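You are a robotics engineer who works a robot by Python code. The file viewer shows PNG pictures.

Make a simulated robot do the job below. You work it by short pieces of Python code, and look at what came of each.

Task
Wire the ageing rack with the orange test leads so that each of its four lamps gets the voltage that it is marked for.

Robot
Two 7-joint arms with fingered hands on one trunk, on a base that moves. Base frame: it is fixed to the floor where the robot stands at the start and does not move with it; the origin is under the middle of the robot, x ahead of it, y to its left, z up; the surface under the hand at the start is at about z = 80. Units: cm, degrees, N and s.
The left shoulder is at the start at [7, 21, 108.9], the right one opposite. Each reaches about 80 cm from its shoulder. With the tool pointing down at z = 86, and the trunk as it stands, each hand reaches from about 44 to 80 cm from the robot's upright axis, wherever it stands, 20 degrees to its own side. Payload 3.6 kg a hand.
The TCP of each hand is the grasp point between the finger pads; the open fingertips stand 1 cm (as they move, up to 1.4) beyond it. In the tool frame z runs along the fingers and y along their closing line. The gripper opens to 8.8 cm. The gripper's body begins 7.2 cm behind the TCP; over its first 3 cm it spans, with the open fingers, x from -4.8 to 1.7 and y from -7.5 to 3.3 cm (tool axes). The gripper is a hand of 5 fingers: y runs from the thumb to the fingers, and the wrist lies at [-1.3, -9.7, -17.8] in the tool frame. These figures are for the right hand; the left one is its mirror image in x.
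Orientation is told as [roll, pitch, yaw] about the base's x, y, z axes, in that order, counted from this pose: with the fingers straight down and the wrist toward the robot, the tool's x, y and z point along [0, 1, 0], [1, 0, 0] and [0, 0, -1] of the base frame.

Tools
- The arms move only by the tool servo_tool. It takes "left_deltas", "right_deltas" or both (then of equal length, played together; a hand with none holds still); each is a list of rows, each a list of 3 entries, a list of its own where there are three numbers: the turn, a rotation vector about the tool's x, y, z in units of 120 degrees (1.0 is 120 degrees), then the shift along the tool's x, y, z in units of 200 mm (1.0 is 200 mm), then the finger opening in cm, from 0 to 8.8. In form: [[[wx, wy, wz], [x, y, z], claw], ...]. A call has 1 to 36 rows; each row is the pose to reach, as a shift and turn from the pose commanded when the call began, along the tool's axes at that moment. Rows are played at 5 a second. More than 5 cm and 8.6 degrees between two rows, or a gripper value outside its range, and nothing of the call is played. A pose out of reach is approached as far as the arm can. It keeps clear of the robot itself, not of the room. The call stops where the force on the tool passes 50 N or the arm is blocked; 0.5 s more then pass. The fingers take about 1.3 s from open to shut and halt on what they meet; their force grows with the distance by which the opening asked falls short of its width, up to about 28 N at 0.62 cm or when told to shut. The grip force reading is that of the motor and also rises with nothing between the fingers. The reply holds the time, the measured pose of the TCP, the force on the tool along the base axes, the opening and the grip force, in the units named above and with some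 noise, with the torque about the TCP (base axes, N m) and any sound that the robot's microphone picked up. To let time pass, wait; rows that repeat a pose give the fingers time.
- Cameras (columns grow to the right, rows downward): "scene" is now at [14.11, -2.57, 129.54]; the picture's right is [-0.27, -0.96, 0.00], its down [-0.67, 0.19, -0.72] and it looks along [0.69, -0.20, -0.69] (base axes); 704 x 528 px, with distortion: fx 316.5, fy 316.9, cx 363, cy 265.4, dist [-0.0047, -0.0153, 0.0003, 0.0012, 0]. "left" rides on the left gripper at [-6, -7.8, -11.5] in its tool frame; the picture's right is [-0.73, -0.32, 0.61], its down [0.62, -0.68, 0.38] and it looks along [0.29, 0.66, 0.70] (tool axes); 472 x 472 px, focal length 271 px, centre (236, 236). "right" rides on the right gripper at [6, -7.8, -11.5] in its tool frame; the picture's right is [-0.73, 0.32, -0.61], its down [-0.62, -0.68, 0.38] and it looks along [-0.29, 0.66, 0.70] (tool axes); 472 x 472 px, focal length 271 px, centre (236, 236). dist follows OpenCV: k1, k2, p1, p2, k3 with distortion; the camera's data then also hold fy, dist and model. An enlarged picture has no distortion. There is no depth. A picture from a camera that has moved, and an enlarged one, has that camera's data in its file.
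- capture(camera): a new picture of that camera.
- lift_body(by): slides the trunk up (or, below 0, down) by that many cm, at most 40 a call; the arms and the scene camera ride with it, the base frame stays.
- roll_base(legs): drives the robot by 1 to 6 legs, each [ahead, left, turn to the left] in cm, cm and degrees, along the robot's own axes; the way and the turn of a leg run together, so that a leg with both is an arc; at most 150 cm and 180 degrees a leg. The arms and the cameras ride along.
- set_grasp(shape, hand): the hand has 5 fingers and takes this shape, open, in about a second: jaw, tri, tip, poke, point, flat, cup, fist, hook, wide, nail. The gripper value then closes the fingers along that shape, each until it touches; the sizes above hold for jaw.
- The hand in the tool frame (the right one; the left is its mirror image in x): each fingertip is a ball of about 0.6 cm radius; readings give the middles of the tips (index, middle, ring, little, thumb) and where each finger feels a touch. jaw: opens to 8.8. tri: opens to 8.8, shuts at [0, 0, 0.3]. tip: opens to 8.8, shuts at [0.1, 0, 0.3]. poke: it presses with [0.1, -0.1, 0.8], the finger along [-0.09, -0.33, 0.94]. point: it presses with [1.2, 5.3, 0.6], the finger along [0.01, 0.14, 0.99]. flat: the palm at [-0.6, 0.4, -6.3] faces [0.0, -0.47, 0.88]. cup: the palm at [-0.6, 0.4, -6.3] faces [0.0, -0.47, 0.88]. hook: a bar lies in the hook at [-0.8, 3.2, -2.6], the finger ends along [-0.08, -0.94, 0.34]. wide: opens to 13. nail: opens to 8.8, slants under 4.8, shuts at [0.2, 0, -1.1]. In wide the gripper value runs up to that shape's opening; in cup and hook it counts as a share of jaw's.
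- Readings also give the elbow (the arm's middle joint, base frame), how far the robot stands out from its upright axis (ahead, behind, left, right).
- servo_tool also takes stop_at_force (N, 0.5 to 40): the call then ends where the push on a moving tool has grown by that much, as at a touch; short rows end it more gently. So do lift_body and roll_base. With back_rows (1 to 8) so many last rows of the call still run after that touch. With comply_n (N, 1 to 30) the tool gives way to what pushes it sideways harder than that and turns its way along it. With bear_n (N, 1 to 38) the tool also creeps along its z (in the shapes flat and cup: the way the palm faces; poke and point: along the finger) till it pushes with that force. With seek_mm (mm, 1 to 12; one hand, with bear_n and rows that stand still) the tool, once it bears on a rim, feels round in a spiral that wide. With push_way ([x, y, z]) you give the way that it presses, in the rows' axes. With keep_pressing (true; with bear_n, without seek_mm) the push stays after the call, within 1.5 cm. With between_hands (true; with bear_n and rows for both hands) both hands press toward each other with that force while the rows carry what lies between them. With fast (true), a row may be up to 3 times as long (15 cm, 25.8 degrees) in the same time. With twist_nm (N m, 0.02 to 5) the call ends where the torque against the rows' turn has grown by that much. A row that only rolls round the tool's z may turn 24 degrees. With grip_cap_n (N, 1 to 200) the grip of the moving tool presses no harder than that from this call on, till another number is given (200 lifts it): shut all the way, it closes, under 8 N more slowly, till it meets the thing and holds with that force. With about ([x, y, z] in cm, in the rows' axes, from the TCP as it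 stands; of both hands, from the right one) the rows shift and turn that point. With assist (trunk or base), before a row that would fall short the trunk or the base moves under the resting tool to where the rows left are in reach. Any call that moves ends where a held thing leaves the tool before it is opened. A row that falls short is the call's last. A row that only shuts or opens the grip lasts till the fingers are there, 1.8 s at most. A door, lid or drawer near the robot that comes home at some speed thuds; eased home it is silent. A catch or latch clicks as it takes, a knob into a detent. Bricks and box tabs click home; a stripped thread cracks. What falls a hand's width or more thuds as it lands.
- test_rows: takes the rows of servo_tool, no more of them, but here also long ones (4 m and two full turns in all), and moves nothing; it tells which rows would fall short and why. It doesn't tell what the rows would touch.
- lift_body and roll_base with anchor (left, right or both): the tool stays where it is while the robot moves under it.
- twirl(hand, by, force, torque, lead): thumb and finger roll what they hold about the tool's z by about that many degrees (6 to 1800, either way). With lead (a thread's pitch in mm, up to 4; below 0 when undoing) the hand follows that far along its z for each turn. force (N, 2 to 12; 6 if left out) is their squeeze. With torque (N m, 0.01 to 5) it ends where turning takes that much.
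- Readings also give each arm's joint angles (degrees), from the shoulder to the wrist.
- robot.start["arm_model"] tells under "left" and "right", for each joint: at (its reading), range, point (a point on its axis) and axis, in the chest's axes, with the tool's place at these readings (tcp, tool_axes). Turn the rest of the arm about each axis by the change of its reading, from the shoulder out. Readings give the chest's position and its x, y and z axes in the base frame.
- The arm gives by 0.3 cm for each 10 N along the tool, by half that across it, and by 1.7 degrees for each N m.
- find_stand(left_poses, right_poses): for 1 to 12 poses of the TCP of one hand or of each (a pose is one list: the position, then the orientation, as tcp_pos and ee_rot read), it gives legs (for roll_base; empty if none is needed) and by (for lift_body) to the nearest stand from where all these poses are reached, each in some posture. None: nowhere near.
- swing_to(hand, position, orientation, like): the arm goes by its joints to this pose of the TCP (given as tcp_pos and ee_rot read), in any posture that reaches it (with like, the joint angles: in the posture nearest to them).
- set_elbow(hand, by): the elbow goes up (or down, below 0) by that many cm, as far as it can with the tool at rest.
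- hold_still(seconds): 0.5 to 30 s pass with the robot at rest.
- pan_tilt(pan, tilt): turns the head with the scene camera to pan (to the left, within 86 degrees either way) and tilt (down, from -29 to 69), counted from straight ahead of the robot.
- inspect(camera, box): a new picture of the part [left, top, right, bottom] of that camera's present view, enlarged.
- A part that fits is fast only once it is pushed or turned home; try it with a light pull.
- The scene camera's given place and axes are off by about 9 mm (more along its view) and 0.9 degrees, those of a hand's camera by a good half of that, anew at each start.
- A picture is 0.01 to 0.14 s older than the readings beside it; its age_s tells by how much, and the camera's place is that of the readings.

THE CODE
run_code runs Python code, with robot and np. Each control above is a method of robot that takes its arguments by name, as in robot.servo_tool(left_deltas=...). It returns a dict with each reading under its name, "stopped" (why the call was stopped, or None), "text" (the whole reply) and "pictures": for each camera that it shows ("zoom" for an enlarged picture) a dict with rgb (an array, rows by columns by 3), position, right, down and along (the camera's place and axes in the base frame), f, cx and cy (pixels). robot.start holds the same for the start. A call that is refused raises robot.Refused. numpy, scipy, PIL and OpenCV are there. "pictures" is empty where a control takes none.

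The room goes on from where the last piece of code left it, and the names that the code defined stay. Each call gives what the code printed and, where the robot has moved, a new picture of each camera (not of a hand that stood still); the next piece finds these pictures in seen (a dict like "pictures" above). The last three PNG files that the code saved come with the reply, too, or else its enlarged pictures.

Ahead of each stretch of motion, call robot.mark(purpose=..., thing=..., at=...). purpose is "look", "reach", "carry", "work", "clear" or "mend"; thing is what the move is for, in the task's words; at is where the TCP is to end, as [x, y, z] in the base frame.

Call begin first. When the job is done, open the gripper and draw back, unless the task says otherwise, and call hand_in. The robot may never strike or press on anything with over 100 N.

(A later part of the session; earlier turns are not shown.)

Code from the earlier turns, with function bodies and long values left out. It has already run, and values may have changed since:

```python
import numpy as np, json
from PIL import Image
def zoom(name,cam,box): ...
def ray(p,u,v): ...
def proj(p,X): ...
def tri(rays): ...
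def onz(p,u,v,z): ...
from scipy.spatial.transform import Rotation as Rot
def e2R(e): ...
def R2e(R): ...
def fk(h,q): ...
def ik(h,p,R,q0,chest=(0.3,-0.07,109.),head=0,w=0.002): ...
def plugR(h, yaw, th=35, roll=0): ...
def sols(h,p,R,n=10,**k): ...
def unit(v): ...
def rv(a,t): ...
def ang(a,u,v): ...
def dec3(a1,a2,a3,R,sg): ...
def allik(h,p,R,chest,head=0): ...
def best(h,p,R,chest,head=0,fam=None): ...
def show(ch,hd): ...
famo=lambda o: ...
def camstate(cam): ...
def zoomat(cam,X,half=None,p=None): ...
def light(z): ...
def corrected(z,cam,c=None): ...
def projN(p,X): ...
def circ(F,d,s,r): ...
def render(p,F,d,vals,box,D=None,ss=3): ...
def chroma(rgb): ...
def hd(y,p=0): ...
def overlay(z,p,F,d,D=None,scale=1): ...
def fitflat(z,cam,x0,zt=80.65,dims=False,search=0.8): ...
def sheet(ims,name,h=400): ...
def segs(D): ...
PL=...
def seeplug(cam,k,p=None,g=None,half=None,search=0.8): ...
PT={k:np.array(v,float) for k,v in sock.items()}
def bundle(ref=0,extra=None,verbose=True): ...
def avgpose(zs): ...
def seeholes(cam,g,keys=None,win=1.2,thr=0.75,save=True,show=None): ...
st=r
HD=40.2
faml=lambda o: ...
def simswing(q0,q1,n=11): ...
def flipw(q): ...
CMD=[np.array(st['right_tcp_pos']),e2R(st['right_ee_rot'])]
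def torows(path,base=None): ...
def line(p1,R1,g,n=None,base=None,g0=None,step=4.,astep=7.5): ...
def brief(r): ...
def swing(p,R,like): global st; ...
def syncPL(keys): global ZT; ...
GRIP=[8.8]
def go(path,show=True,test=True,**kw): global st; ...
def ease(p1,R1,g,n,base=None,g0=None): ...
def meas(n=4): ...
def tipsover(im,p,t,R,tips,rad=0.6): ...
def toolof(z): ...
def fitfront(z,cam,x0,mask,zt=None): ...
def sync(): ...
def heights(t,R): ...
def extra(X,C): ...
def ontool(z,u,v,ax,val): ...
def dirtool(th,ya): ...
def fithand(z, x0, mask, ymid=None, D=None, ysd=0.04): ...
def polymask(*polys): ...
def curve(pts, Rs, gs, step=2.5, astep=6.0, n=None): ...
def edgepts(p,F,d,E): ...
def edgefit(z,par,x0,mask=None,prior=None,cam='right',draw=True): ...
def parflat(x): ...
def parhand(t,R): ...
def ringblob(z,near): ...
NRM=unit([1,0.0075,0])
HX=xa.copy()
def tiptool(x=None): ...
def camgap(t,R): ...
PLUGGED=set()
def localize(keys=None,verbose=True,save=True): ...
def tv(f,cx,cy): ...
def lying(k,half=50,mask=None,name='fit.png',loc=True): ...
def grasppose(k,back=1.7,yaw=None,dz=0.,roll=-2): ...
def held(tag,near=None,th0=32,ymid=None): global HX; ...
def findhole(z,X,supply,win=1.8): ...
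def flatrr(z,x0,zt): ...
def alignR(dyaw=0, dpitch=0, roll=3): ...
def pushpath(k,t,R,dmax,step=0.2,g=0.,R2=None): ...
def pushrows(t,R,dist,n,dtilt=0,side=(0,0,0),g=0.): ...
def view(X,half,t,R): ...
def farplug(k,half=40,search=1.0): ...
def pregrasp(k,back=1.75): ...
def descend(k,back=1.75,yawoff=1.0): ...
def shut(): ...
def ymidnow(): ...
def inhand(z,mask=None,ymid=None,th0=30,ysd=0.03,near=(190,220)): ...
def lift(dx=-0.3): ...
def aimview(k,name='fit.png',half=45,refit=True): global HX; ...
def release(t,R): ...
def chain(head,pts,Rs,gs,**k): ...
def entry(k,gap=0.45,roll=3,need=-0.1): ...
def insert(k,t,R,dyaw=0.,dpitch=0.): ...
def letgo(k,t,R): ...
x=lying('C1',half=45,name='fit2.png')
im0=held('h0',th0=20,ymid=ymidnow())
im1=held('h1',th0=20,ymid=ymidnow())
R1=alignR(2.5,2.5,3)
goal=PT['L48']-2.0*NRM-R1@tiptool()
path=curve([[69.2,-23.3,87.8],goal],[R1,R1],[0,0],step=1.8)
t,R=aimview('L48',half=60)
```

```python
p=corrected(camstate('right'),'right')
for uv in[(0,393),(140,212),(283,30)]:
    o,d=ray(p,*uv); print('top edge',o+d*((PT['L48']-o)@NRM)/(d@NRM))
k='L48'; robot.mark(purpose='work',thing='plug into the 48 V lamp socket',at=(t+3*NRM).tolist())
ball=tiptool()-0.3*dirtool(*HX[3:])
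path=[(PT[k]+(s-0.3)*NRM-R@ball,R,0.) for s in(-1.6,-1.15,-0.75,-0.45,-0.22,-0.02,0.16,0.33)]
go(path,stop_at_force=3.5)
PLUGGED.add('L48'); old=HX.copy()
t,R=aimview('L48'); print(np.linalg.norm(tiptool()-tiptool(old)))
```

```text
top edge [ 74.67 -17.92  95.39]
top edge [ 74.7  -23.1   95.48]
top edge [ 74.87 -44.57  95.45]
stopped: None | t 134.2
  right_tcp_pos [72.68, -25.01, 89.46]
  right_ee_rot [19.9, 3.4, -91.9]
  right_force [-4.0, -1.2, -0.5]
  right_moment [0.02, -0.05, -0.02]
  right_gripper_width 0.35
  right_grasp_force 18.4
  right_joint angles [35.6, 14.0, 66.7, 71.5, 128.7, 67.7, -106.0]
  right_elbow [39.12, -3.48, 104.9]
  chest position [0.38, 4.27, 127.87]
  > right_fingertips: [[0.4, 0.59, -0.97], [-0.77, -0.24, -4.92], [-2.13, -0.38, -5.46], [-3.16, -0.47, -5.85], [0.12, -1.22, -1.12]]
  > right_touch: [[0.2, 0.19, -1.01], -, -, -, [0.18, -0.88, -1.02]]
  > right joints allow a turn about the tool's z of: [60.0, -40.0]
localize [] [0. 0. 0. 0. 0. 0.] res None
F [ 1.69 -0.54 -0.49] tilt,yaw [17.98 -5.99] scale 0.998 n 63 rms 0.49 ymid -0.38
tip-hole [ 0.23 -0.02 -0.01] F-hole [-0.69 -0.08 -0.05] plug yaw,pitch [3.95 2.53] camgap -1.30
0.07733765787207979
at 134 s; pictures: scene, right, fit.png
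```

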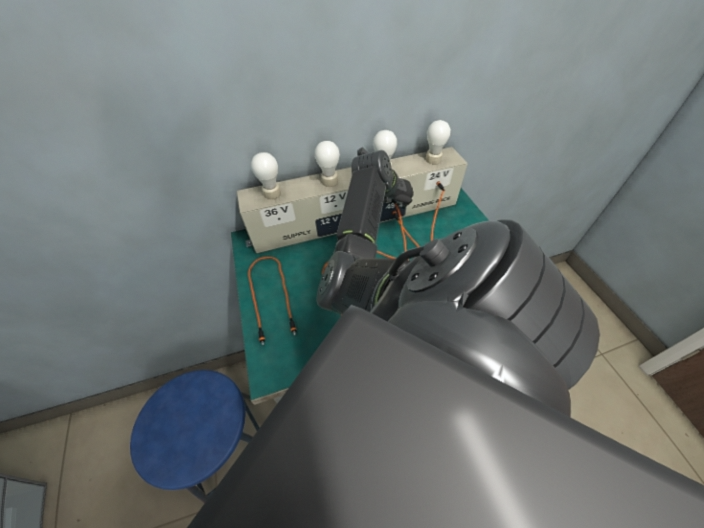

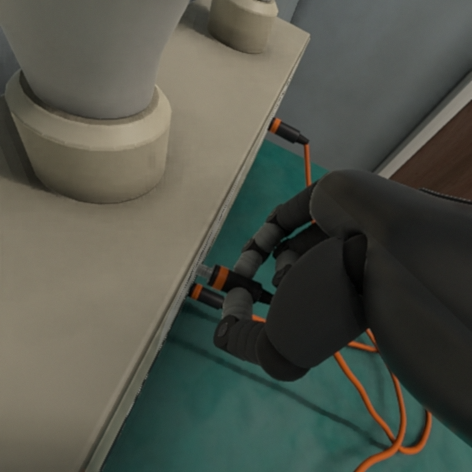

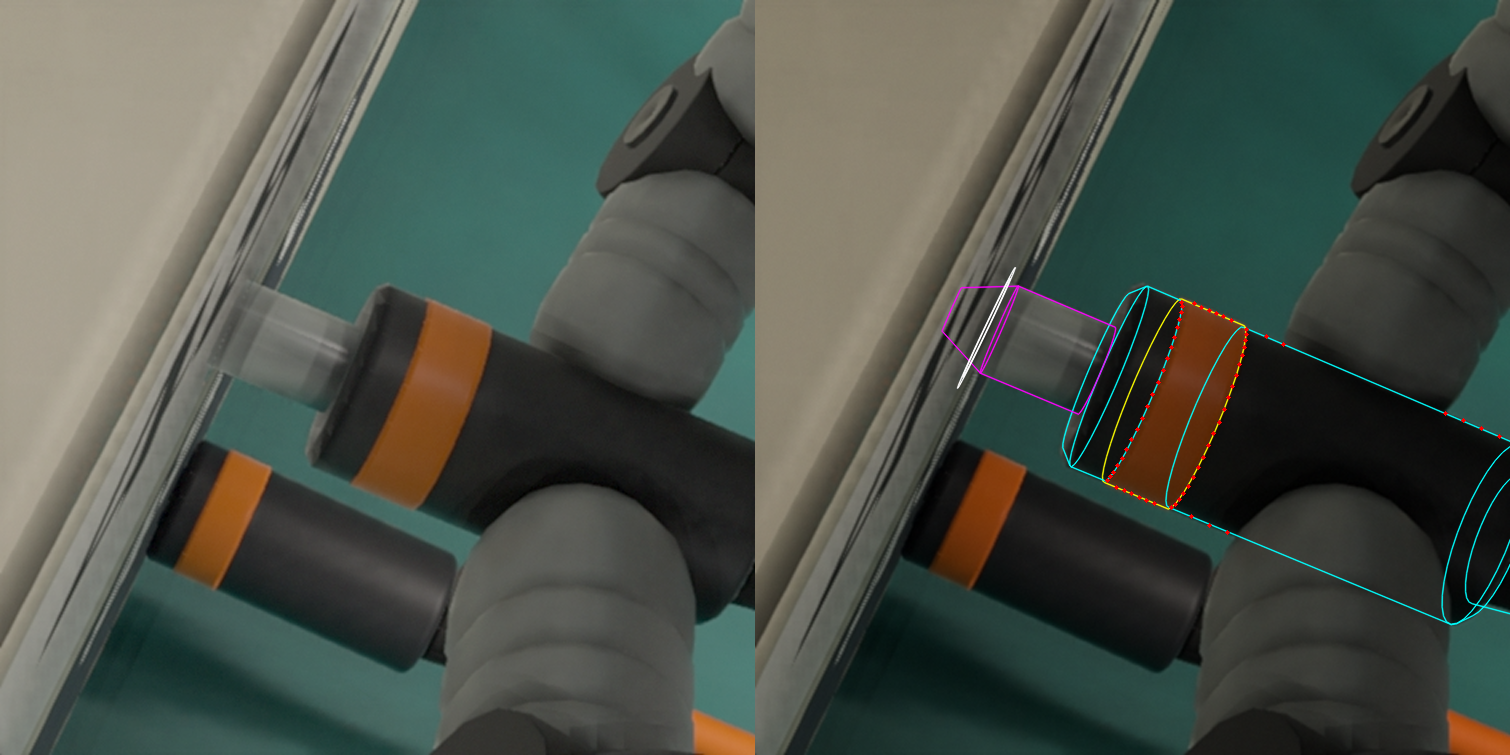

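```python
go(pushrows(t,R,1.25,7,2,side=(0,0.08,0.07)),test=False,stop_at_force=14)
t,R=aimview('L48')
```

```text
stopped: None | t 136.0
  right_tcp_pos [73.6, -25.01, 89.63]
  right_ee_rot [21.8, 3.4, -92.2]
  right_force [-11.3, -1.5, -0.4]
  right_moment [-0.01, -0.09, -0.06]
  right_gripper_width 0.28
  right_grasp_force 20.3
  right_joint angles [36.3, 15.0, 66.3, 69.0, 128.2, 65.8, -103.5]
  right_elbow [39.85, -3.65, 105.17]
  chest position [0.09, 4.18, 127.82]
  > right_fingertips: [[0.25, 0.56, -0.96], [-0.77, -0.24, -4.92], [-2.14, -0.39, -5.5], [-3.16, -0.47, -5.85], [-0.07, -1.11, -1.23]]
  > right_touch: [[0.2, 0.35, -0.91], -, -, -, [0.02, -0.81, -0.97]]
  > right joints allow a turn about the tool's z of: [60.0, -40.0]
  > heard: snap
localize [] [0. 0. 0. 0. 0. 0.] res None
F [ 1.37 -0.47 -0.47] tilt,yaw [19.78 -7.13] scale 1.006 n 60 rms 0.34 ymid -0.29
tip-hole [0.91 0.08 0.08] F-hole [-0.01  0.01  0.04] plug yaw,pitch [4.9  2.54] camgap -1.89
at 136 s; pictures: scene, right, fit.png
```

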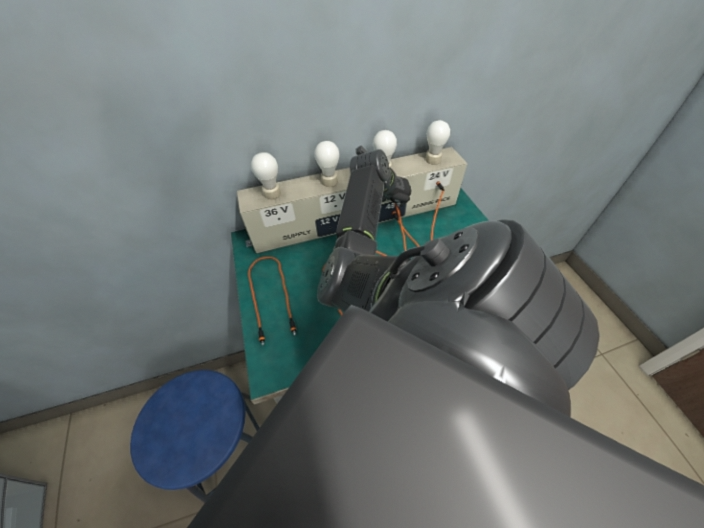

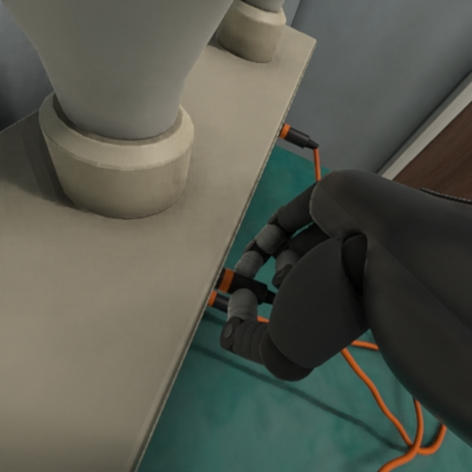

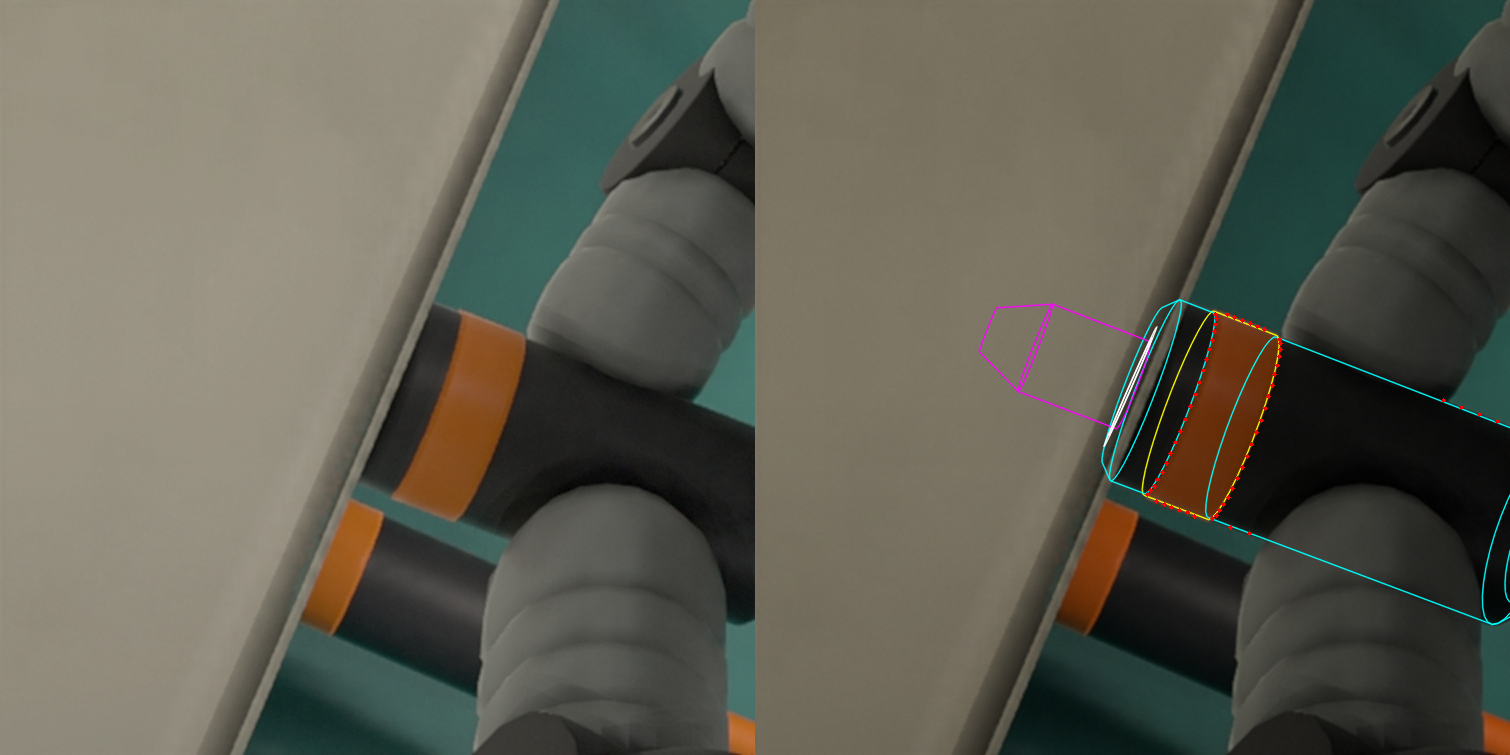

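```python
t,R=letgo('L48',t,R); TILT=32
for k,y in(('B1',183.5),('B2',183.8),('A1',180),('A2',180.3)): PL[k]=list((PT[k]+0.5*hd(y))[:2])+[y]
CH=np.array(st['chest position']); Rc=np.array(st['chest axes']).T
for k in('B1','B2'):
    pp,Rg,pg=pregrasp(k); o=allik('right',pp,Rg,CH,HD); o=o[(o[:,7]>10)&(o[:,1]<100)]; print(k,pp); print(o[::3].round(0))
pp,Rg,pg=pregrasp('B1')
for via in([[62,-20,97],[54,-12,97],[46,-5,92]],):
    path=curve(via+[pp+[0,0,2]],[plugR('right',25,28),plugR('right',90,25),plugR('right',155,28),Rg],[2.3]*4,step=4,astep=7.2,n=34)
    print(robot.test_rows(right_deltas=torows(path))['text'])
```

```text
let go: None [0.0, 0.7, -0.2]
B1 [43.33 -3.45 81.5 ]
[[  -3.   69.  -36.   86.  125.  -57.  -68.   24.   38.  -28.  115.]
 [ -12.   62.  -19.   86.  114.  -64.  -63.   17.   36.  -28.  112.]
 [  46.   75. -101.   86.  152.  -46.  -84.   12.   43.  -25.  120.]
 [  16.   74.  -63.   86.  137.  -51.  -75.   27.   41.  -27.  118.]
 [  -3.   69.  -36.   86.  -55.   57.  112.   24.   38.  -28.  115.]
 [ -12.   62.  -19.   86.  -66.   64.  117.   17.   36.  -28.  112.]
 [  70.   71. -134.   86.  -11.   43.   85.   13.   45.  -22.  122.]
 [  46.   75. -101.   86.  -28.   46.   96.   35.   43.  -25.  120.]
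 [  16.   74.  -63.   86.  -43.   51.  105.   30.   41.  -27.  118.]]
B2 [ 43.86 -10.62  81.5 ]
[[-23.  64. -10.  80. 119. -69. -74.  12.  35. -30. 114.]
 [ -0.  77. -51.  80. 143. -57. -86.  21.  39. -29. 119.]
 [-17.  71. -25.  80. 130. -63. -79.  18.  37. -30. 117.]
 [-23.  64. -10.  80. -61.  69. 106.  12.  35. -30. 114.]
 [ 37.  80. -97.  80. -24.  53.  86.  28.  42. -27. 121.]
 [ -0.  77. -51.  80. -37.  57.  94.  24.  39. -29. 119.]
 [-17.  71. -25.  80. -50.  63. 101.  18.  37. -30. 117.]]
right hand would fall short: row 9, 10, 11, 12, 13, 14, 15, 16, 17, 18, 19, 20, 21, 22, 23, 24, 25, 26, 27, 28, 29, 30, 31, 32, 33, 34 (row 9: joint 5, 7 at its end (1 is at the shoulder); short by 1.0 cm and 5.0 degrees; another posture of the arm reaches the last pose; with assist the robot looks for a place from which the rows are in reach)
right fingertips at the last pose, as now bent (base frame): [[43.6, -1.5, 84.5], [46.1, -3.4, 86.5], [47.6, -3.6, 86.4], [48.7, -3.5, 86.4], [43.9, -5.2, 84.5]]
at 138 s; pictures: scene, right
```

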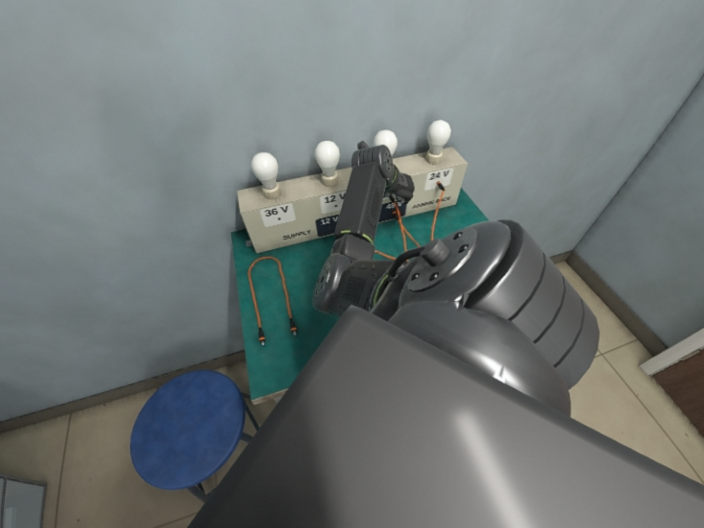

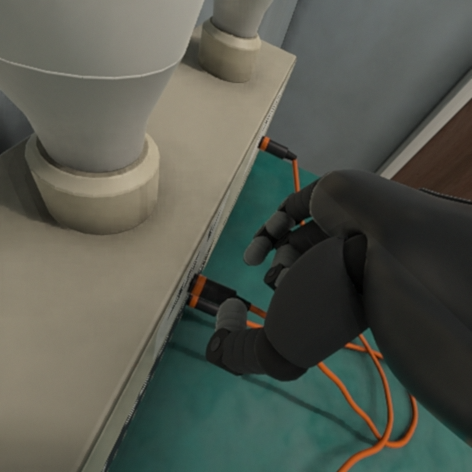

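```python
def simswing(q0,q1,n=11):
    for t in np.linspace(0,1,n):
        p,R,P=fk('right',q0+(q1-q0)*t); Rw=Rc@R; d=Rw@dirtool(31,0)
        print((Rc@p+CH).round(0),'cam',(Rc@(p+R@[6,-7.8,-11.5])+CH).round(0),'wrist',(Rc@P[5]+CH).round(0),'elb',(Rc@P[3]+CH).round(0),'plug yaw %d pitch %d'%(np.degrees(np.arctan2(d[1],d[0])),np.degrees(np.arcsin(d[2]))))
fampn=lambda o:(o[:,5]<0)&(o[:,4]>90)&(o[:,1]<90)&(o[:,2]<0)
fampp=lambda o:(o[:,5]>0)&(o[:,4]<10)&(o[:,1]<90)&(o[:,2]<0)
qa=best('right',[65,-20,93],plugR('right',0,30,0),CH,HD,faml); print('start',qa.round(0))
for fam in(fampn,fampp):
    qb=best('right',[45,-3.4,88],plugR('right',183,32),CH,HD,fam); print('end',qb.round(0)); simswing(qa[:7],qb[:7])
print('carry'); qa=best('right',[46,-3.4,88],plugR('right',183,32),CH,HD,fampn); qb=best('right',[66,-7,88],plugR('right',0,32,3),CH,HD,faml); print(qa.round(0),qb.round(0)); simswing(qa[:7],qb[:7])
for k,ros in(('S12',(3,10,15,20)),('S36',(3,10,15)),('L12',(10,20,30)),('L36',(10,20,30))):
    for ro in ros:
        Rr=plugR('right',-1,31,ro); b=best('right',PT[k]-Rr@[1.6,-0.3,-0.2],Rr,CH,HD,famo); print(k,ro,None if b is None else b.round(0))
```

```text
start [  28.   -8.   66.  104.  131.   65. -111.   15.   30.    4.  101.]
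end [  9.  82. -51.  94. 137. -54. -68.  27.  41. -28. 122.]
[ 65. -20.  93.] cam [ 64. -12. 106.] wrist [ 55. -10. 108.] elb [ 30.   4. 101.] plug yaw 0 pitch -1
[ 73. -20. 105.] cam [ 67. -10. 114.] wrist [ 58.  -9. 113.] elb [ 33.   0. 101.] plug yaw 11 pitch 16
[ 78. -16. 116.] cam [ 68.  -5. 121.] wrist [ 60.  -7. 117.] elb [ 35.  -4. 102.] plug yaw 30 pitch 27
[ 80.  -8. 125.] cam [ 67.   0. 124.] wrist [ 61.  -5. 119.] elb [ 37.  -8. 102.] plug yaw 55 pitch 27
[ 79.   2. 128.] cam [ 65.   6. 124.] wrist [ 61.  -2. 120.] elb [ 38. -11. 104.] plug yaw 78 pitch 18
[ 75.  12. 126.] cam [ 61.  10. 121.] wrist [ 61.   0. 119.] elb [ 39. -15. 106.] plug yaw 97 pitch 4
[ 70.  19. 120.] cam [ 58.  11. 116.] wrist [ 60.   2. 116.] elb [ 40. -18. 108.] plug yaw 115 pitch -10
[ 64.  21. 110.] cam [ 54.   9. 110.] wrist [ 59.   1. 112.] elb [ 41. -21. 111.] plug yaw 136 pitch -20
[ 58.  17. 100.] cam [ 51.   4. 105.] wrist [ 59.  -2. 108.] elb [ 41. -24. 114.] plug yaw 157 pitch -21
[51.  8. 92.] cam [ 49.  -3. 101.] wrist [ 57.  -6. 105.] elb [ 41. -27. 118.] plug yaw 174 pitch -13
[45. -3. 88.] cam [ 46. -11. 101.] wrist [ 56. -13. 102.] elb [ 41. -28. 122.] plug yaw -176 pitch 1
end [ 52.  83. -99.  94. -34.  51. 106.  30.  42. -27. 124.]
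[ 65. -20.  93.] cam [ 64. -12. 106.] wrist [ 55. -10. 108.] elb [ 30.   4. 101.] plug yaw 0 pitch -1
[ 72. -20. 108.] cam [ 68.  -9. 118.] wrist [ 59.  -6. 116.] elb [ 34.   1. 102.] plug yaw -5 pitch 21
[ 74. -17. 125.] cam [ 67.  -4. 129.] wrist [ 60.  -2. 123.] elb [ 38.  -1. 104.] plug yaw 0 pitch 48
[ 71.  -9. 139.] cam [ 63.   4. 136.] wrist [ 60.   4. 127.] elb [ 41.  -4. 106.] plug yaw 47 pitch 68
[ 64.   2. 146.] cam [ 57.  12. 137.] wrist [ 59.   8. 128.] elb [ 43.  -7. 108.] plug yaw 112 pitch 53
[ 57.  14. 146.] cam [ 53.  17. 132.] wrist [ 58.  12. 126.] elb [ 45. -10. 111.] plug yaw 130 pitch 23
[ 51.  23. 138.] cam [ 50.  18. 124.] wrist [ 58.  12. 122.] elb [ 46. -13. 113.] plug yaw 144 pitch -3
[ 48.  26. 125.] cam [ 49.  15. 115.] wrist [ 58.  10. 116.] elb [ 46. -16. 116.] plug yaw 162 pitch -20
[ 47.  22. 110.] cam [ 49.   7. 108.] wrist [ 58.   5. 111.] elb [ 46. -20. 118.] plug yaw -178 pitch -21
[47. 12. 97.] cam [ 48.  -2. 104.] wrist [ 58.  -3. 106.] elb [ 44. -24. 121.] plug yaw -171 pitch -10
[45. -3. 88.] cam [ 46. -11. 101.] wrist [ 56. -13. 102.] elb [ 42. -27. 123.] plug yaw -176 pitch 1
carry
[ 12.  81. -52.  91. 137. -56. -68.  25.  41. -28. 121.] [ 23. -12.  48.  94. 122.  68. -83.  11.  26.   5. 100.]
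[46. -3. 88.] cam [ 47. -11. 101.] wrist [ 57. -13. 102.] elb [ 41. -28. 121.] plug yaw -176 pitch 1
[51.  8. 90.] cam [ 49.  -3. 100.] wrist [ 58.  -6. 103.] elb [ 41. -26. 117.] plug yaw 173 pitch -10
[57. 16. 95.] cam [ 51.   4. 102.] wrist [ 58.  -2. 105.] elb [ 41. -24. 113.] plug yaw 158 pitch -16
[ 63.  21. 103.] cam [ 53.  10. 105.] wrist [ 59.   2. 107.] elb [ 40. -21. 110.] plug yaw 139 pitch -14
[ 69.  22. 110.] cam [ 56.  13. 110.] wrist [ 59.   4. 110.] elb [ 39. -17. 107.] plug yaw 121 pitch -4
[ 74.  18. 115.] cam [ 60.  14. 113.] wrist [ 60.   5. 111.] elb [ 38. -14. 104.] plug yaw 104 pitch 8
[ 78.  12. 116.] cam [ 63.  13. 116.] wrist [ 60.   4. 112.] elb [ 36. -10. 102.] plug yaw 85 pitch 20
[ 80.   5. 114.] cam [ 66.  10. 116.] wrist [ 60.   4. 111.] elb [ 34.  -6. 101.] plug yaw 61 pitch 29
[ 79.  -2. 107.] cam [ 68.   6. 113.] wrist [ 59.   3. 109.] elb [ 32.  -3. 100.] plug yaw 36 pitch 28
[74. -6. 97.] cam [ 67.   2. 108.] wrist [ 58.   2. 107.] elb [ 29.   1. 100.] plug yaw 14 pitch 18
[66. -7. 88.] cam [ 65.   0. 101.] wrist [ 55.   2. 103.] elb [ 26.   5. 100.] plug yaw 0 pitch 0
S12 3 [  71.   50. -127.   61. -123.   63.    3.   18.   48.  -11.  119.]
S12 10 [  71.   54. -124.   65. -124.   58.    4.   23.   48.  -13.  120.]
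S12 15 [  69.   57. -119.   67. -126.   55.    4.   26.   48.  -15.  120.]
S12 20 [  65.   61. -112.   69. -127.   52.    3.   29.   47.  -17.  120.]
S36 3 [  64.   65. -120.   64. -131.   55.   -1.   26.   46.  -19.  120.]
S36 10 [  60.   69. -112.   65. -131.   50.   -3.   31.   45.  -21.  120.]
S36 15 [  59.   71. -111.   66. -129.   45.   -4.   35.   45.  -22.  121.]
L12 10 [  83.   65. -125.   79. -126.   66.    0.   15.   48.  -19.  124.]
L12 20 [  80.   71. -118.   82. -126.   59.   -1.   22.   46.  -21.  124.]
L12 30 [  79.   76. -116.   83. -122.   49.   -2.   31.   45.  -23.  125.]
L36 10 [  87.   40. -135.   67. -109.   68.    6.   12.   50.   -5.  125.]
L36 20 [  86.   47. -128.   72. -114.   63.    8.   18.   50.   -9.  125.]
L36 30 [  82.   55. -118.   76. -118.   58.    8.   23.   49.  -13.  124.]
at 138 s; pictures: none, as the robot has not moved
```

```python
sync()
pp,Rg,pg=pregrasp('B1'); tp=pp+[1.0,0,5.5]
qb=best('right',tp,Rg,CH,HD,fampp); print(tp,qb.round(0))
ok=False
for end,Re in(([59,-17,96],plugR('right',20,38)),([61,-19,95],plugR('right',15,38)),([63,-20,95],plugR('right',10,36))):
    path=curve([[68.5,-23.5,94],end],[plugR('right',3,28),Re],[2.3,2.3],step=3.5)
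    tx=robot.test_rows(right_deltas=torows(path))['text']; print(end,len(path),tx[:200])
    if 'every row is in reach' in tx: ok=True; break
if ok:
    robot.mark(purpose='reach',thing='plug of the lead for the 12 V lamp',at=pg.tolist())
    go(path,test=False,show=False); print(st['stopped'],st['right_joint angles'])
    try: swing(tp,Rg,qb)
    except robot.Refused as e: print('refused',e)
```

```text
[44.33 -3.45 87.  ] [ 48.  82. -96.  94. -35.  50. 106.  31.  42. -27. 123.]
[59, -17, 96] 7 every row is in reach
right fingertips at the last pose, as now bent (base frame): [[59.1, -18.7, 97.0], [55.9, -17.6, 98.7], [54.5, -17.8, 98.4], [53.4, -18.2, 98.3], [57.7, -15.2, 96.9]]
None [-1.6, -8.0, 52.6, 127.2, 163.1, 70.2, -112.8]
stopped: None | t 144.7
  right_tcp_pos [44.51, -3.58, 86.93]
  right_ee_rot [32.3, 0.5, 93.5]
  right_force [0.8, -0.3, 0.1]
  right_moment [0.02, 0.02, -0.01]
  right_gripper_width 2.4
  right_grasp_force 0.0
  right_joint angles [38.5, 82.5, -85.3, 93.6, -36.8, 50.4, 106.8]
  right_elbow [41.65, -27.49, 122.65]
  chest position [0.37, 4.19, 128.1]
  > right_fingertips: [[0.17, 1.77, -1.1], [-0.85, -0.27, -3.92], [-2.09, -0.67, -4.66], [-3.15, -0.48, -5.35], [0.09, -1.81, -1.01]]
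at 145 s; pictures: scene, right
```

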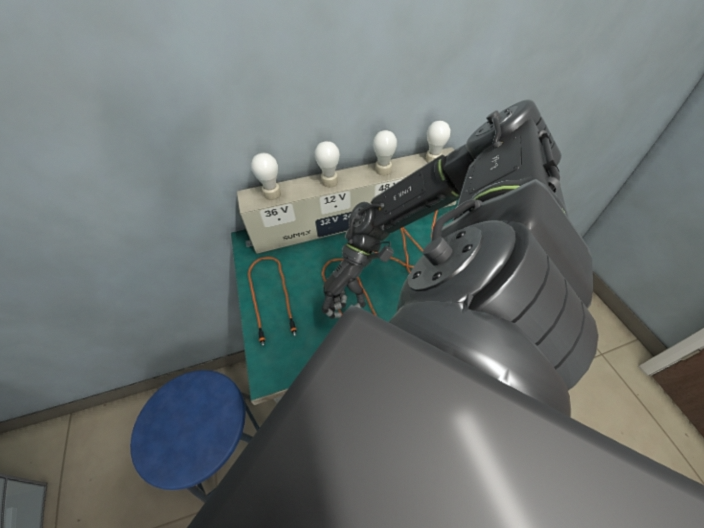

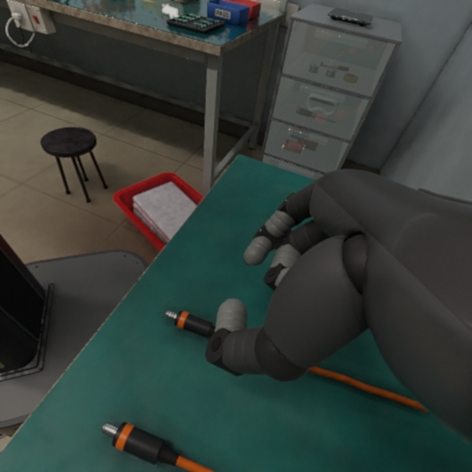

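```python
x2=lying('B2',half=50,name='fit2.png',loc=False); x=lying('B1',half=40,name='fit3.png',loc=False); PL['B1']=list(x); PL['B2']=list(x2)
sheet([np.array(Image.open('fit2.png')),np.array(Image.open('fit3.png'))],'fit2.png',600)
def descend(k,back=1.75,yawoff=1.0):
    pg,Rg=grasppose(k,back,yaw=PL[k][2]+yawoff,dz=0.13,roll=0.7); h=CMD[0][2]-pg[2]
    if h>3.2:
        go(ease(pg+[0,0,1.3],Rg,2.1,max(3,int(h/1.5))),show=False,grip_cap_n=10); sync(); n=2
    else: n=4
    path=ease(pg+[0,0,0.35],Rg,2.1,n)+[(pg+[0,0,dz],Rg,2.1) for dz in np.arange(0.2,-0.61,-0.12)]
    go(path,stop_at_force=3,show=False,grip_cap_n=10); t,R=sync(); print('down:',st['stopped'] and 'touch',t-pg,st['right_force'],st.get('right_touch'))
    return t,R
TILT=33
if abs(x[0]-40.8)<0.8 and abs(x[1]+3.75)<0.8:
    descend('B1',back=1.85); shut()
    im0=held('h0',ymid=ymidnow()); sheet([im0],'fit.png',755)
```

```text
B2 [ 41.25 -11.14 184.62] was [ 41.32 -10.9  183.8 ] sd [0.   0.   0.16] n 82 rms 0.91
B1 [ 40.71  -3.95 184.42] was [ 40.79  -3.71 183.5 ] sd [0.   0.   0.17] n 82 rms 0.69
down: touch [0.04 0.09 0.06] [0.6, -0.2, 0.8] None
stopped: None | t 149.9
  right_tcp_pos [42.35, -3.82, 79.69]
  right_ee_rot [32.7, 0.6, 95.5]
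  right_force [0.0, 0.6, 1.8]
  right_moment [-0.01, -0.04, 0.04]
  right_gripper_width 0.92
  right_grasp_force 4.7
  right_joint angles [32.0, 72.5, -86.7, 82.9, -34.1, 48.0, 97.5]
  right_elbow [42.75, -24.95, 117.81]
  chest position [0.33, 4.24, 128.1]
  > right_mean force: [0.56, 0.43, 3.6]
  > right_fingertips: [[0.33, 0.84, -1.16], [-0.82, -0.3, -4.08], [-2.07, -0.54, -4.7], [-3.03, -0.71, -5.26], [0.19, -1.22, -1.13]]
  > right_touch: [[0.21, 0.75, -0.92], -, -, -, [0.06, -0.93, -1.0]]
  > right joints allow a turn about the tool's z of: [30.0, -40.0]
tips [42.35 -2.62 80.76] [42.65 -4.66 80.68]
touch [42.33 -2.72 80.5 ]
touch [42.66 -4.37 80.5 ]
F [ 1.8  -0.22 -0.24] tilt,yaw [28.03 -1.42] scale 1.002 n 62 rms 0.56 ymid -0.17
   pinch at s=-1.78, tips above axis by 0.08, side -0.02
at 150 s; pictures: scene, right, fit3.png, fit2.png, fit.png
```

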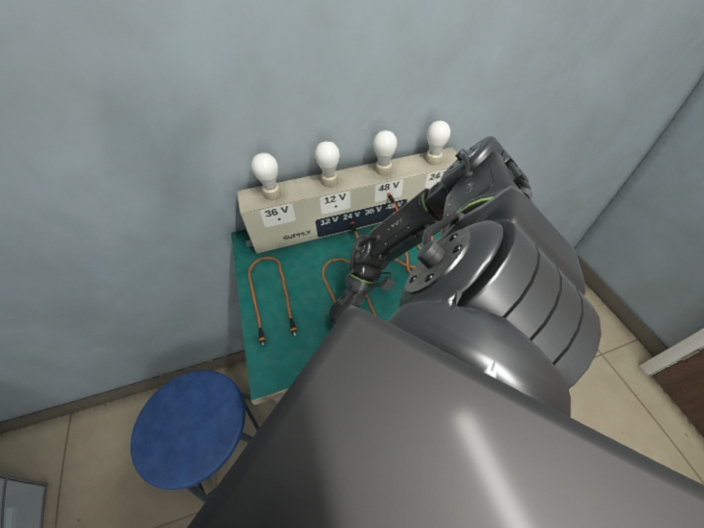

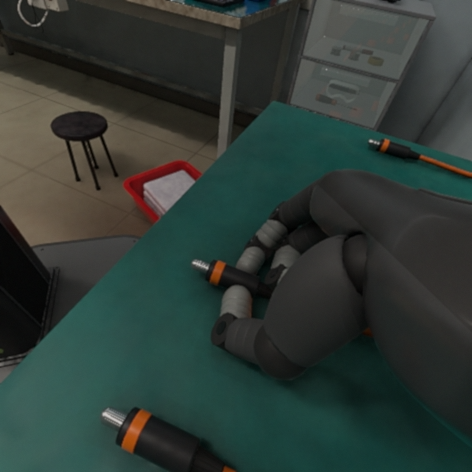

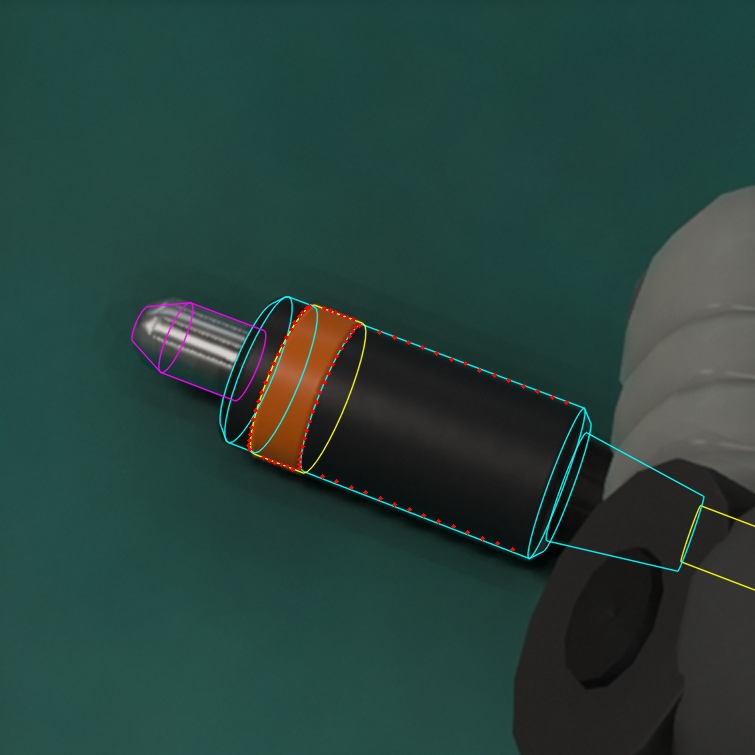

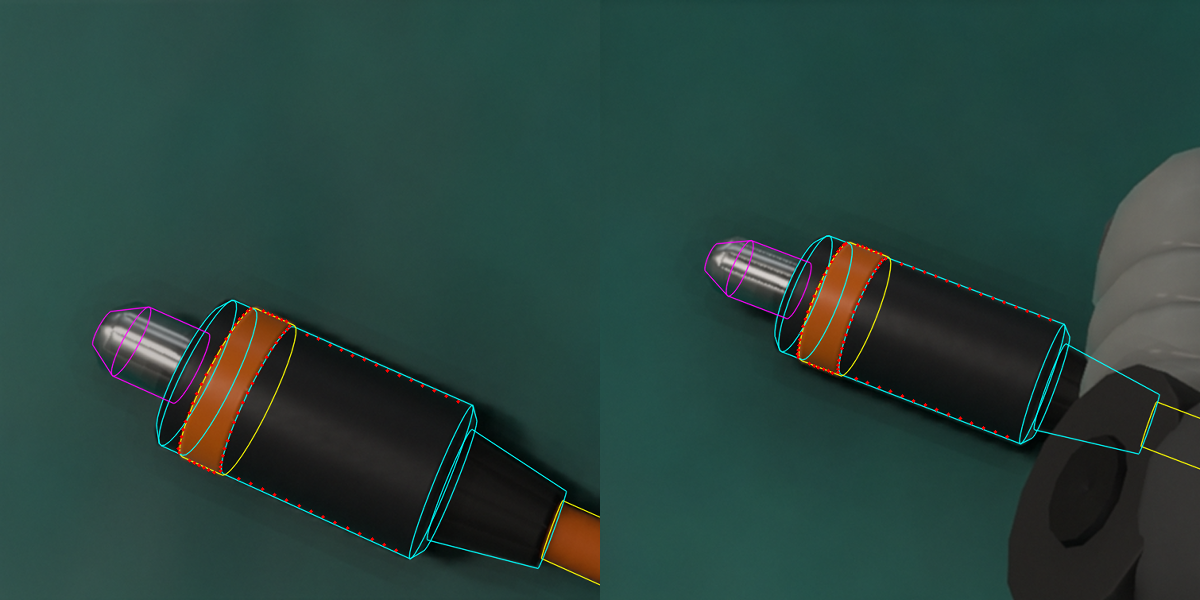

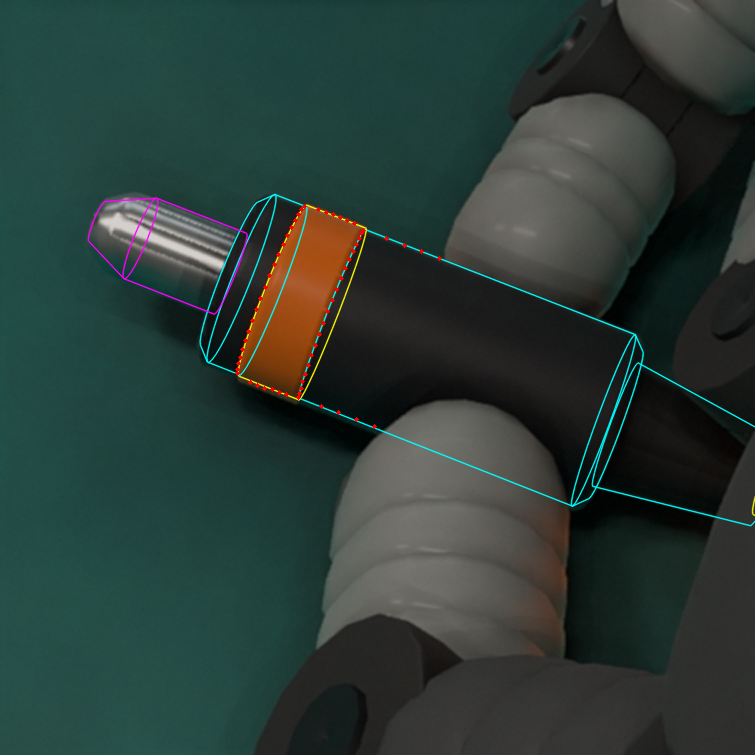

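```python
robot.mark(purpose='carry',thing='plug of the 12 V lead, to the 12 V supply socket',at=[72,-7.9,82.3])
lift(dx=-0.2); im1=held('h1',th0=28,ymid=ymidnow()); sheet([im0,im1],'fit.png',755)
def turnpath(yaw0,pts,yaws,tilts,rolls,n):
    return curve(pts,[plugR('right',y,tl,ro) for y,tl,ro in zip(yaws,tilts,rolls)],[GRIP[0]]*len(pts),step=3,astep=6.5,n=n)
sync()
path=turnpath(185,[[45,-1.5,88],[50,2,92],[56,2,92],[62,-2,90],[66.5,-6.8,86]],[170,130,85,40,3],[32]*5,[0,5,12,15,12],34)
print(robot.test_rows(right_deltas=torows(path))['text'])
for p_,R_,g in path[::3]:
    b=best('right',p_,R_,CH,HD,lambda o:(o[:,5]>0)&(o[:,4]<10)&(o[:,2]<20)); print(p_.round(0),None if b is None else b.round(0))
```

```text
stopped: None | t 151.5
  right_tcp_pos [42.71, -3.72, 81.9]
  right_ee_rot [32.7, 0.6, 95.6]
  right_force [0.1, -0.2, -0.8]
  right_moment [0.0, 0.0, -0.02]
  right_gripper_width 0.69
  right_grasp_force 8.5
  right_joint angles [34.1, 76.0, -86.4, 87.2, -35.8, 48.6, 100.9]
  right_elbow [41.94, -25.86, 119.5]
  chest position [0.36, 4.19, 128.1]
  > right_fingertips: [[0.33, 0.84, -1.16], [-0.82, -0.25, -4.9], [-2.09, -0.49, -5.48], [-3.04, -0.42, -5.91], [0.15, -1.1, -1.26]]
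  > right_touch: [[0.24, 0.41, -1.05], -, -, -, [0.17, -0.69, -1.19]]
  > right joints allow a turn about the tool's z of: [30.0, -40.0]
F [ 1.77 -0.28 -0.25] tilt,yaw [28.4  -3.32] scale 1.001 n 64 rms 0.44 ymid -0.18
   pinch at s=-1.81, tips above axis by 0.12, side 0.05
right hand would fall short: row 34 (row 34: joint 6 at its end (1 is at the shoulder); short by 0.5 cm and 217.0 degrees; another posture of the arm reaches the last pose; with assist the robot looks for a place from which the rows are in reach)
right fingertips at the last pose, as now bent (base frame): [[66.3, -8.0, 86.8], [63.3, -7.7, 89.6], [61.9, -7.5, 89.5], [60.8, -7.5, 89.3], [66.1, -6.1, 87.2]]
[43. -3. 84.] [ 46.  78. -99.  90. -31.  46. 101.  35.  43. -26. 121.]
[45. -1. 88.] [ 23.  85. -69.  99. -33.  40. 113.  41.  41. -29. 123.]
[47.  0. 90.] [-35.  88. -10. 105. -35.  29. 128.  31.  40. -30. 125.]
[49.  2. 92.] [-31.  98. -19. 111.  -7.  12. 119.  33.  42. -28. 129.]
[51.  2. 92.] [   5.   94.  -52.  115. -119.    5. -117.   29.   40.  -30.  128.]
[54.  2. 92.] [ -39.   62.   15.  118. -128.   38. -116.   26.   32.  -32.  115.]
[56.  2. 92.] [ -27.   49.   14.  119. -144.   56. -100.   20.   29.  -30.  109.]
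[59.  1. 91.] [ -25.   60.    4.  118. -155.   58.  -66.    9.   33.  -30.  113.]
[61. -1. 90.] [  29.   83.  -67.  114. -157.   57.  -20.    7.   42.  -28.  123.]
[63. -3. 89.] [  83.   76. -127.  109. -151.   62.    0.   13.   45.  -24.  125.]
[65. -5. 87.] [  79.   71. -125.  101. -144.   67.    9.   14.   46.  -22.  124.]
[66. -7. 86.] [  81.   65. -130.   93. -135.   67.   16.   14.   47.  -19.  124.]
at 151 s; pictures: scene, right, fit.png
```

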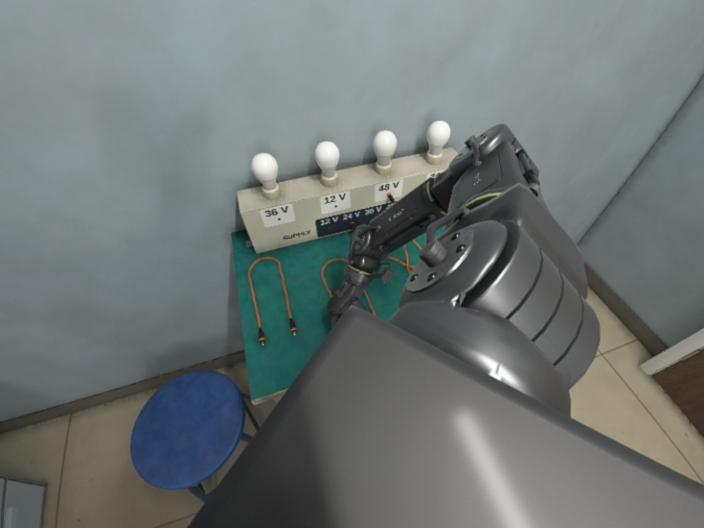

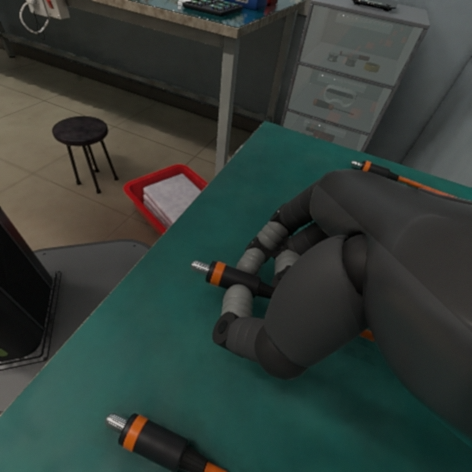

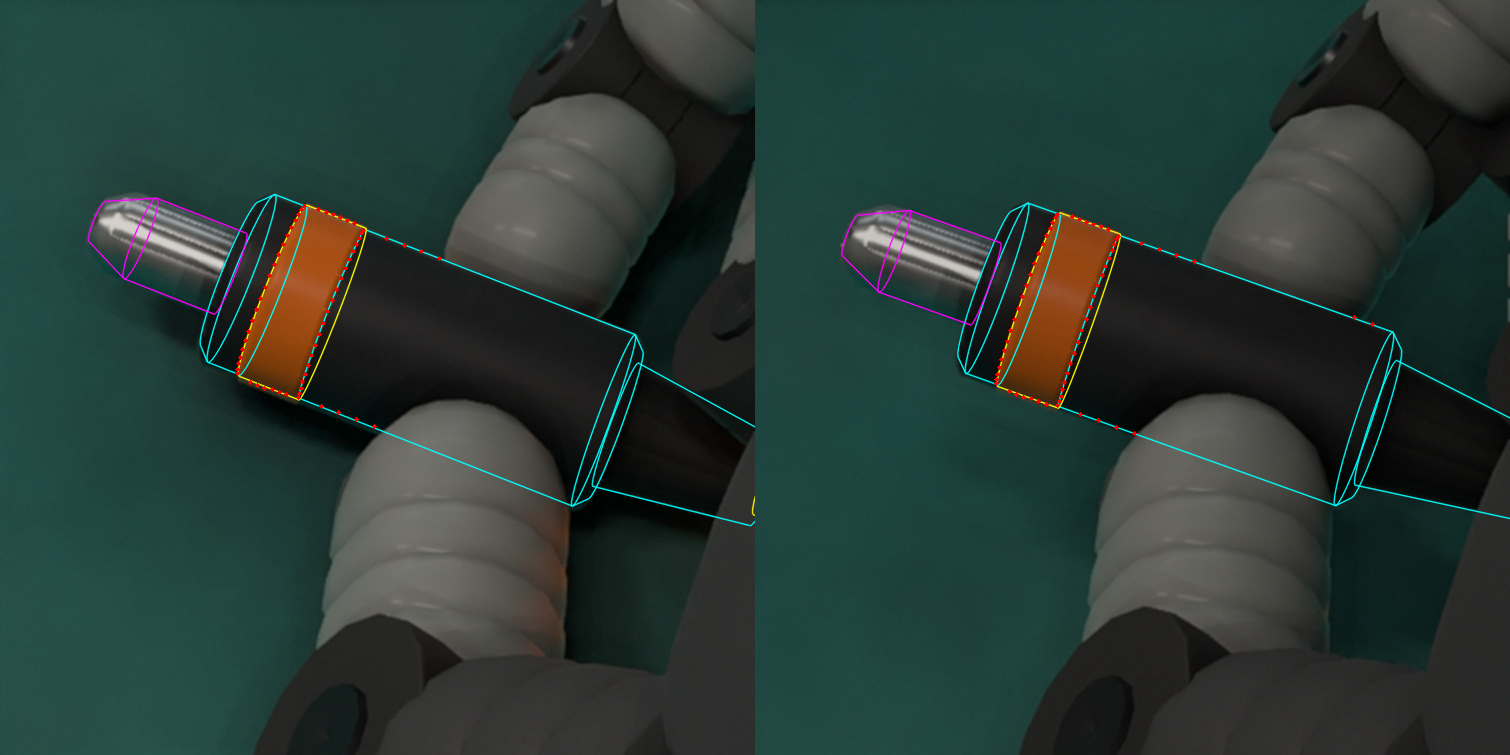

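```python
def torows(path,base=None):
    p0,Rb=base or CMD; out=[]; prev=np.zeros(3)
    for p,R,g in path:
        w=Rot.from_matrix(Rb.T@R).as_rotvec(degrees=True); n=np.linalg.norm(w)
        if n>90:
            w2=w-360*w/n
            if np.linalg.norm(w2-prev)<np.linalg.norm(w-prev): w=w2
        prev=w; out.append([(w/120).tolist(),(Rb.T@(p-p0)/20).tolist(),float(g)])
    return out
for rolls,re in(([0,0,2,4,4],3),([0,5,12,15,10],8)):
    R1=alignR(2,2,re); goal=PT['S12']-0.45*NRM-R1@tiptool()
    path=turnpath(185,[[45,-1.5,88],[50,2,92],[56,2,92],[62,-2,90],[67,-6.8,85.5]],[170,130,85,40,6],[32]*5,rolls,32)
    full=path+[(goal-1.5*NRM,R1,0.),(goal,R1,0.),(goal+1.9*NRM,Rot.from_euler('y',-4,degrees=True).as_matrix()@R1,0.)]
    print(rolls,robot.test_rows(right_deltas=torows(full))['text'][:330])
    print(max(np.degrees(Rot.from_matrix(a[1].T@b[1]).magnitude()) for a,b in zip(path,path[1:])))
```

```text
[0, 0, 2, 4, 4] right hand would fall short: row 30, 31, 32 (row 30: joint 6, 7 at its end (1 is at the shoulder); short by 1.0 cm and 5.0 degrees; another posture of the arm reaches the last pose; with assist the robot looks for a place from which the rows are in reach)
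right fingertips at the last pose, as now bent (base frame): [[73.4, -8.9,
6.734006807811876
[0, 5, 12, 15, 10] every row is in reach
right fingertips at the last pose, as now bent (base frame): [[73.4, -8.9, 83.0], [70.4, -8.2, 85.6], [69.0, -8.0, 85.4], [67.9, -7.9, 85.2], [73.3, -7.0, 83.3]]
6.778124332198658
at 151 s; pictures: scene
```

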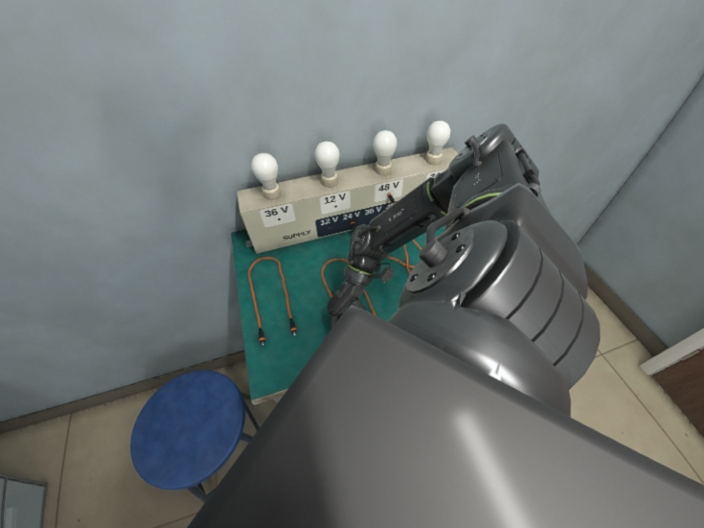

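```python
robot.mark(purpose='carry',thing='plug of the third orange lead to the 12 V supply socket',at=np.round(goal,1).tolist())
go(path)
t,R=localize()
im=held('c0',ymid=ymidnow(),th0=HX[3]); print(HX)
sheet([im],'held.png',755)
```

```text
stopped: None | t 159.7
  right_tcp_pos [67.0, -6.91, 85.33]
  right_ee_rot [31.7, 10.1, -84.1]
  right_force [0.0, 0.0, 0.5]
  right_moment [0.02, -0.02, 0.0]
  right_gripper_width 0.64
  right_grasp_force 9.4
  right_joint angles [21.2, 64.6, -50.8, 91.6, 24.8, -80.7, 172.5]
  right_elbow [41.86, -23.18, 114.45]
  chest position [0.41, 4.16, 128.18]
  > right_fingertips: [[0.19, 0.63, -1.09], [-0.82, -0.25, -4.9], [-2.04, -0.38, -5.47], [-3.04, -0.42, -5.91], [0.15, -1.1, -1.26]]
  > right_touch: [[0.34, 0.43, -1.15], -, -, -, [0.21, -0.74, -1.2]]
  > right joints allow a turn about the tool's z of: [0.0, -160.0]
localize ['S12', 'S36', 'L12'] [-0.06  0.01 -0.06 -0.03  0.03 -0.01] res 0.4
F [ 1.83 -0.32 -0.31] tilt,yaw [26.66 -2.68] scale 1.005 n 63 rms 0.31 ymid -0.23
   pinch at s=-1.87, tips above axis by 0.03, side -0.00
[ 1.83 -0.32 -0.31 26.66 -2.68]
at 160 s; pictures: scene, right, held.png
```

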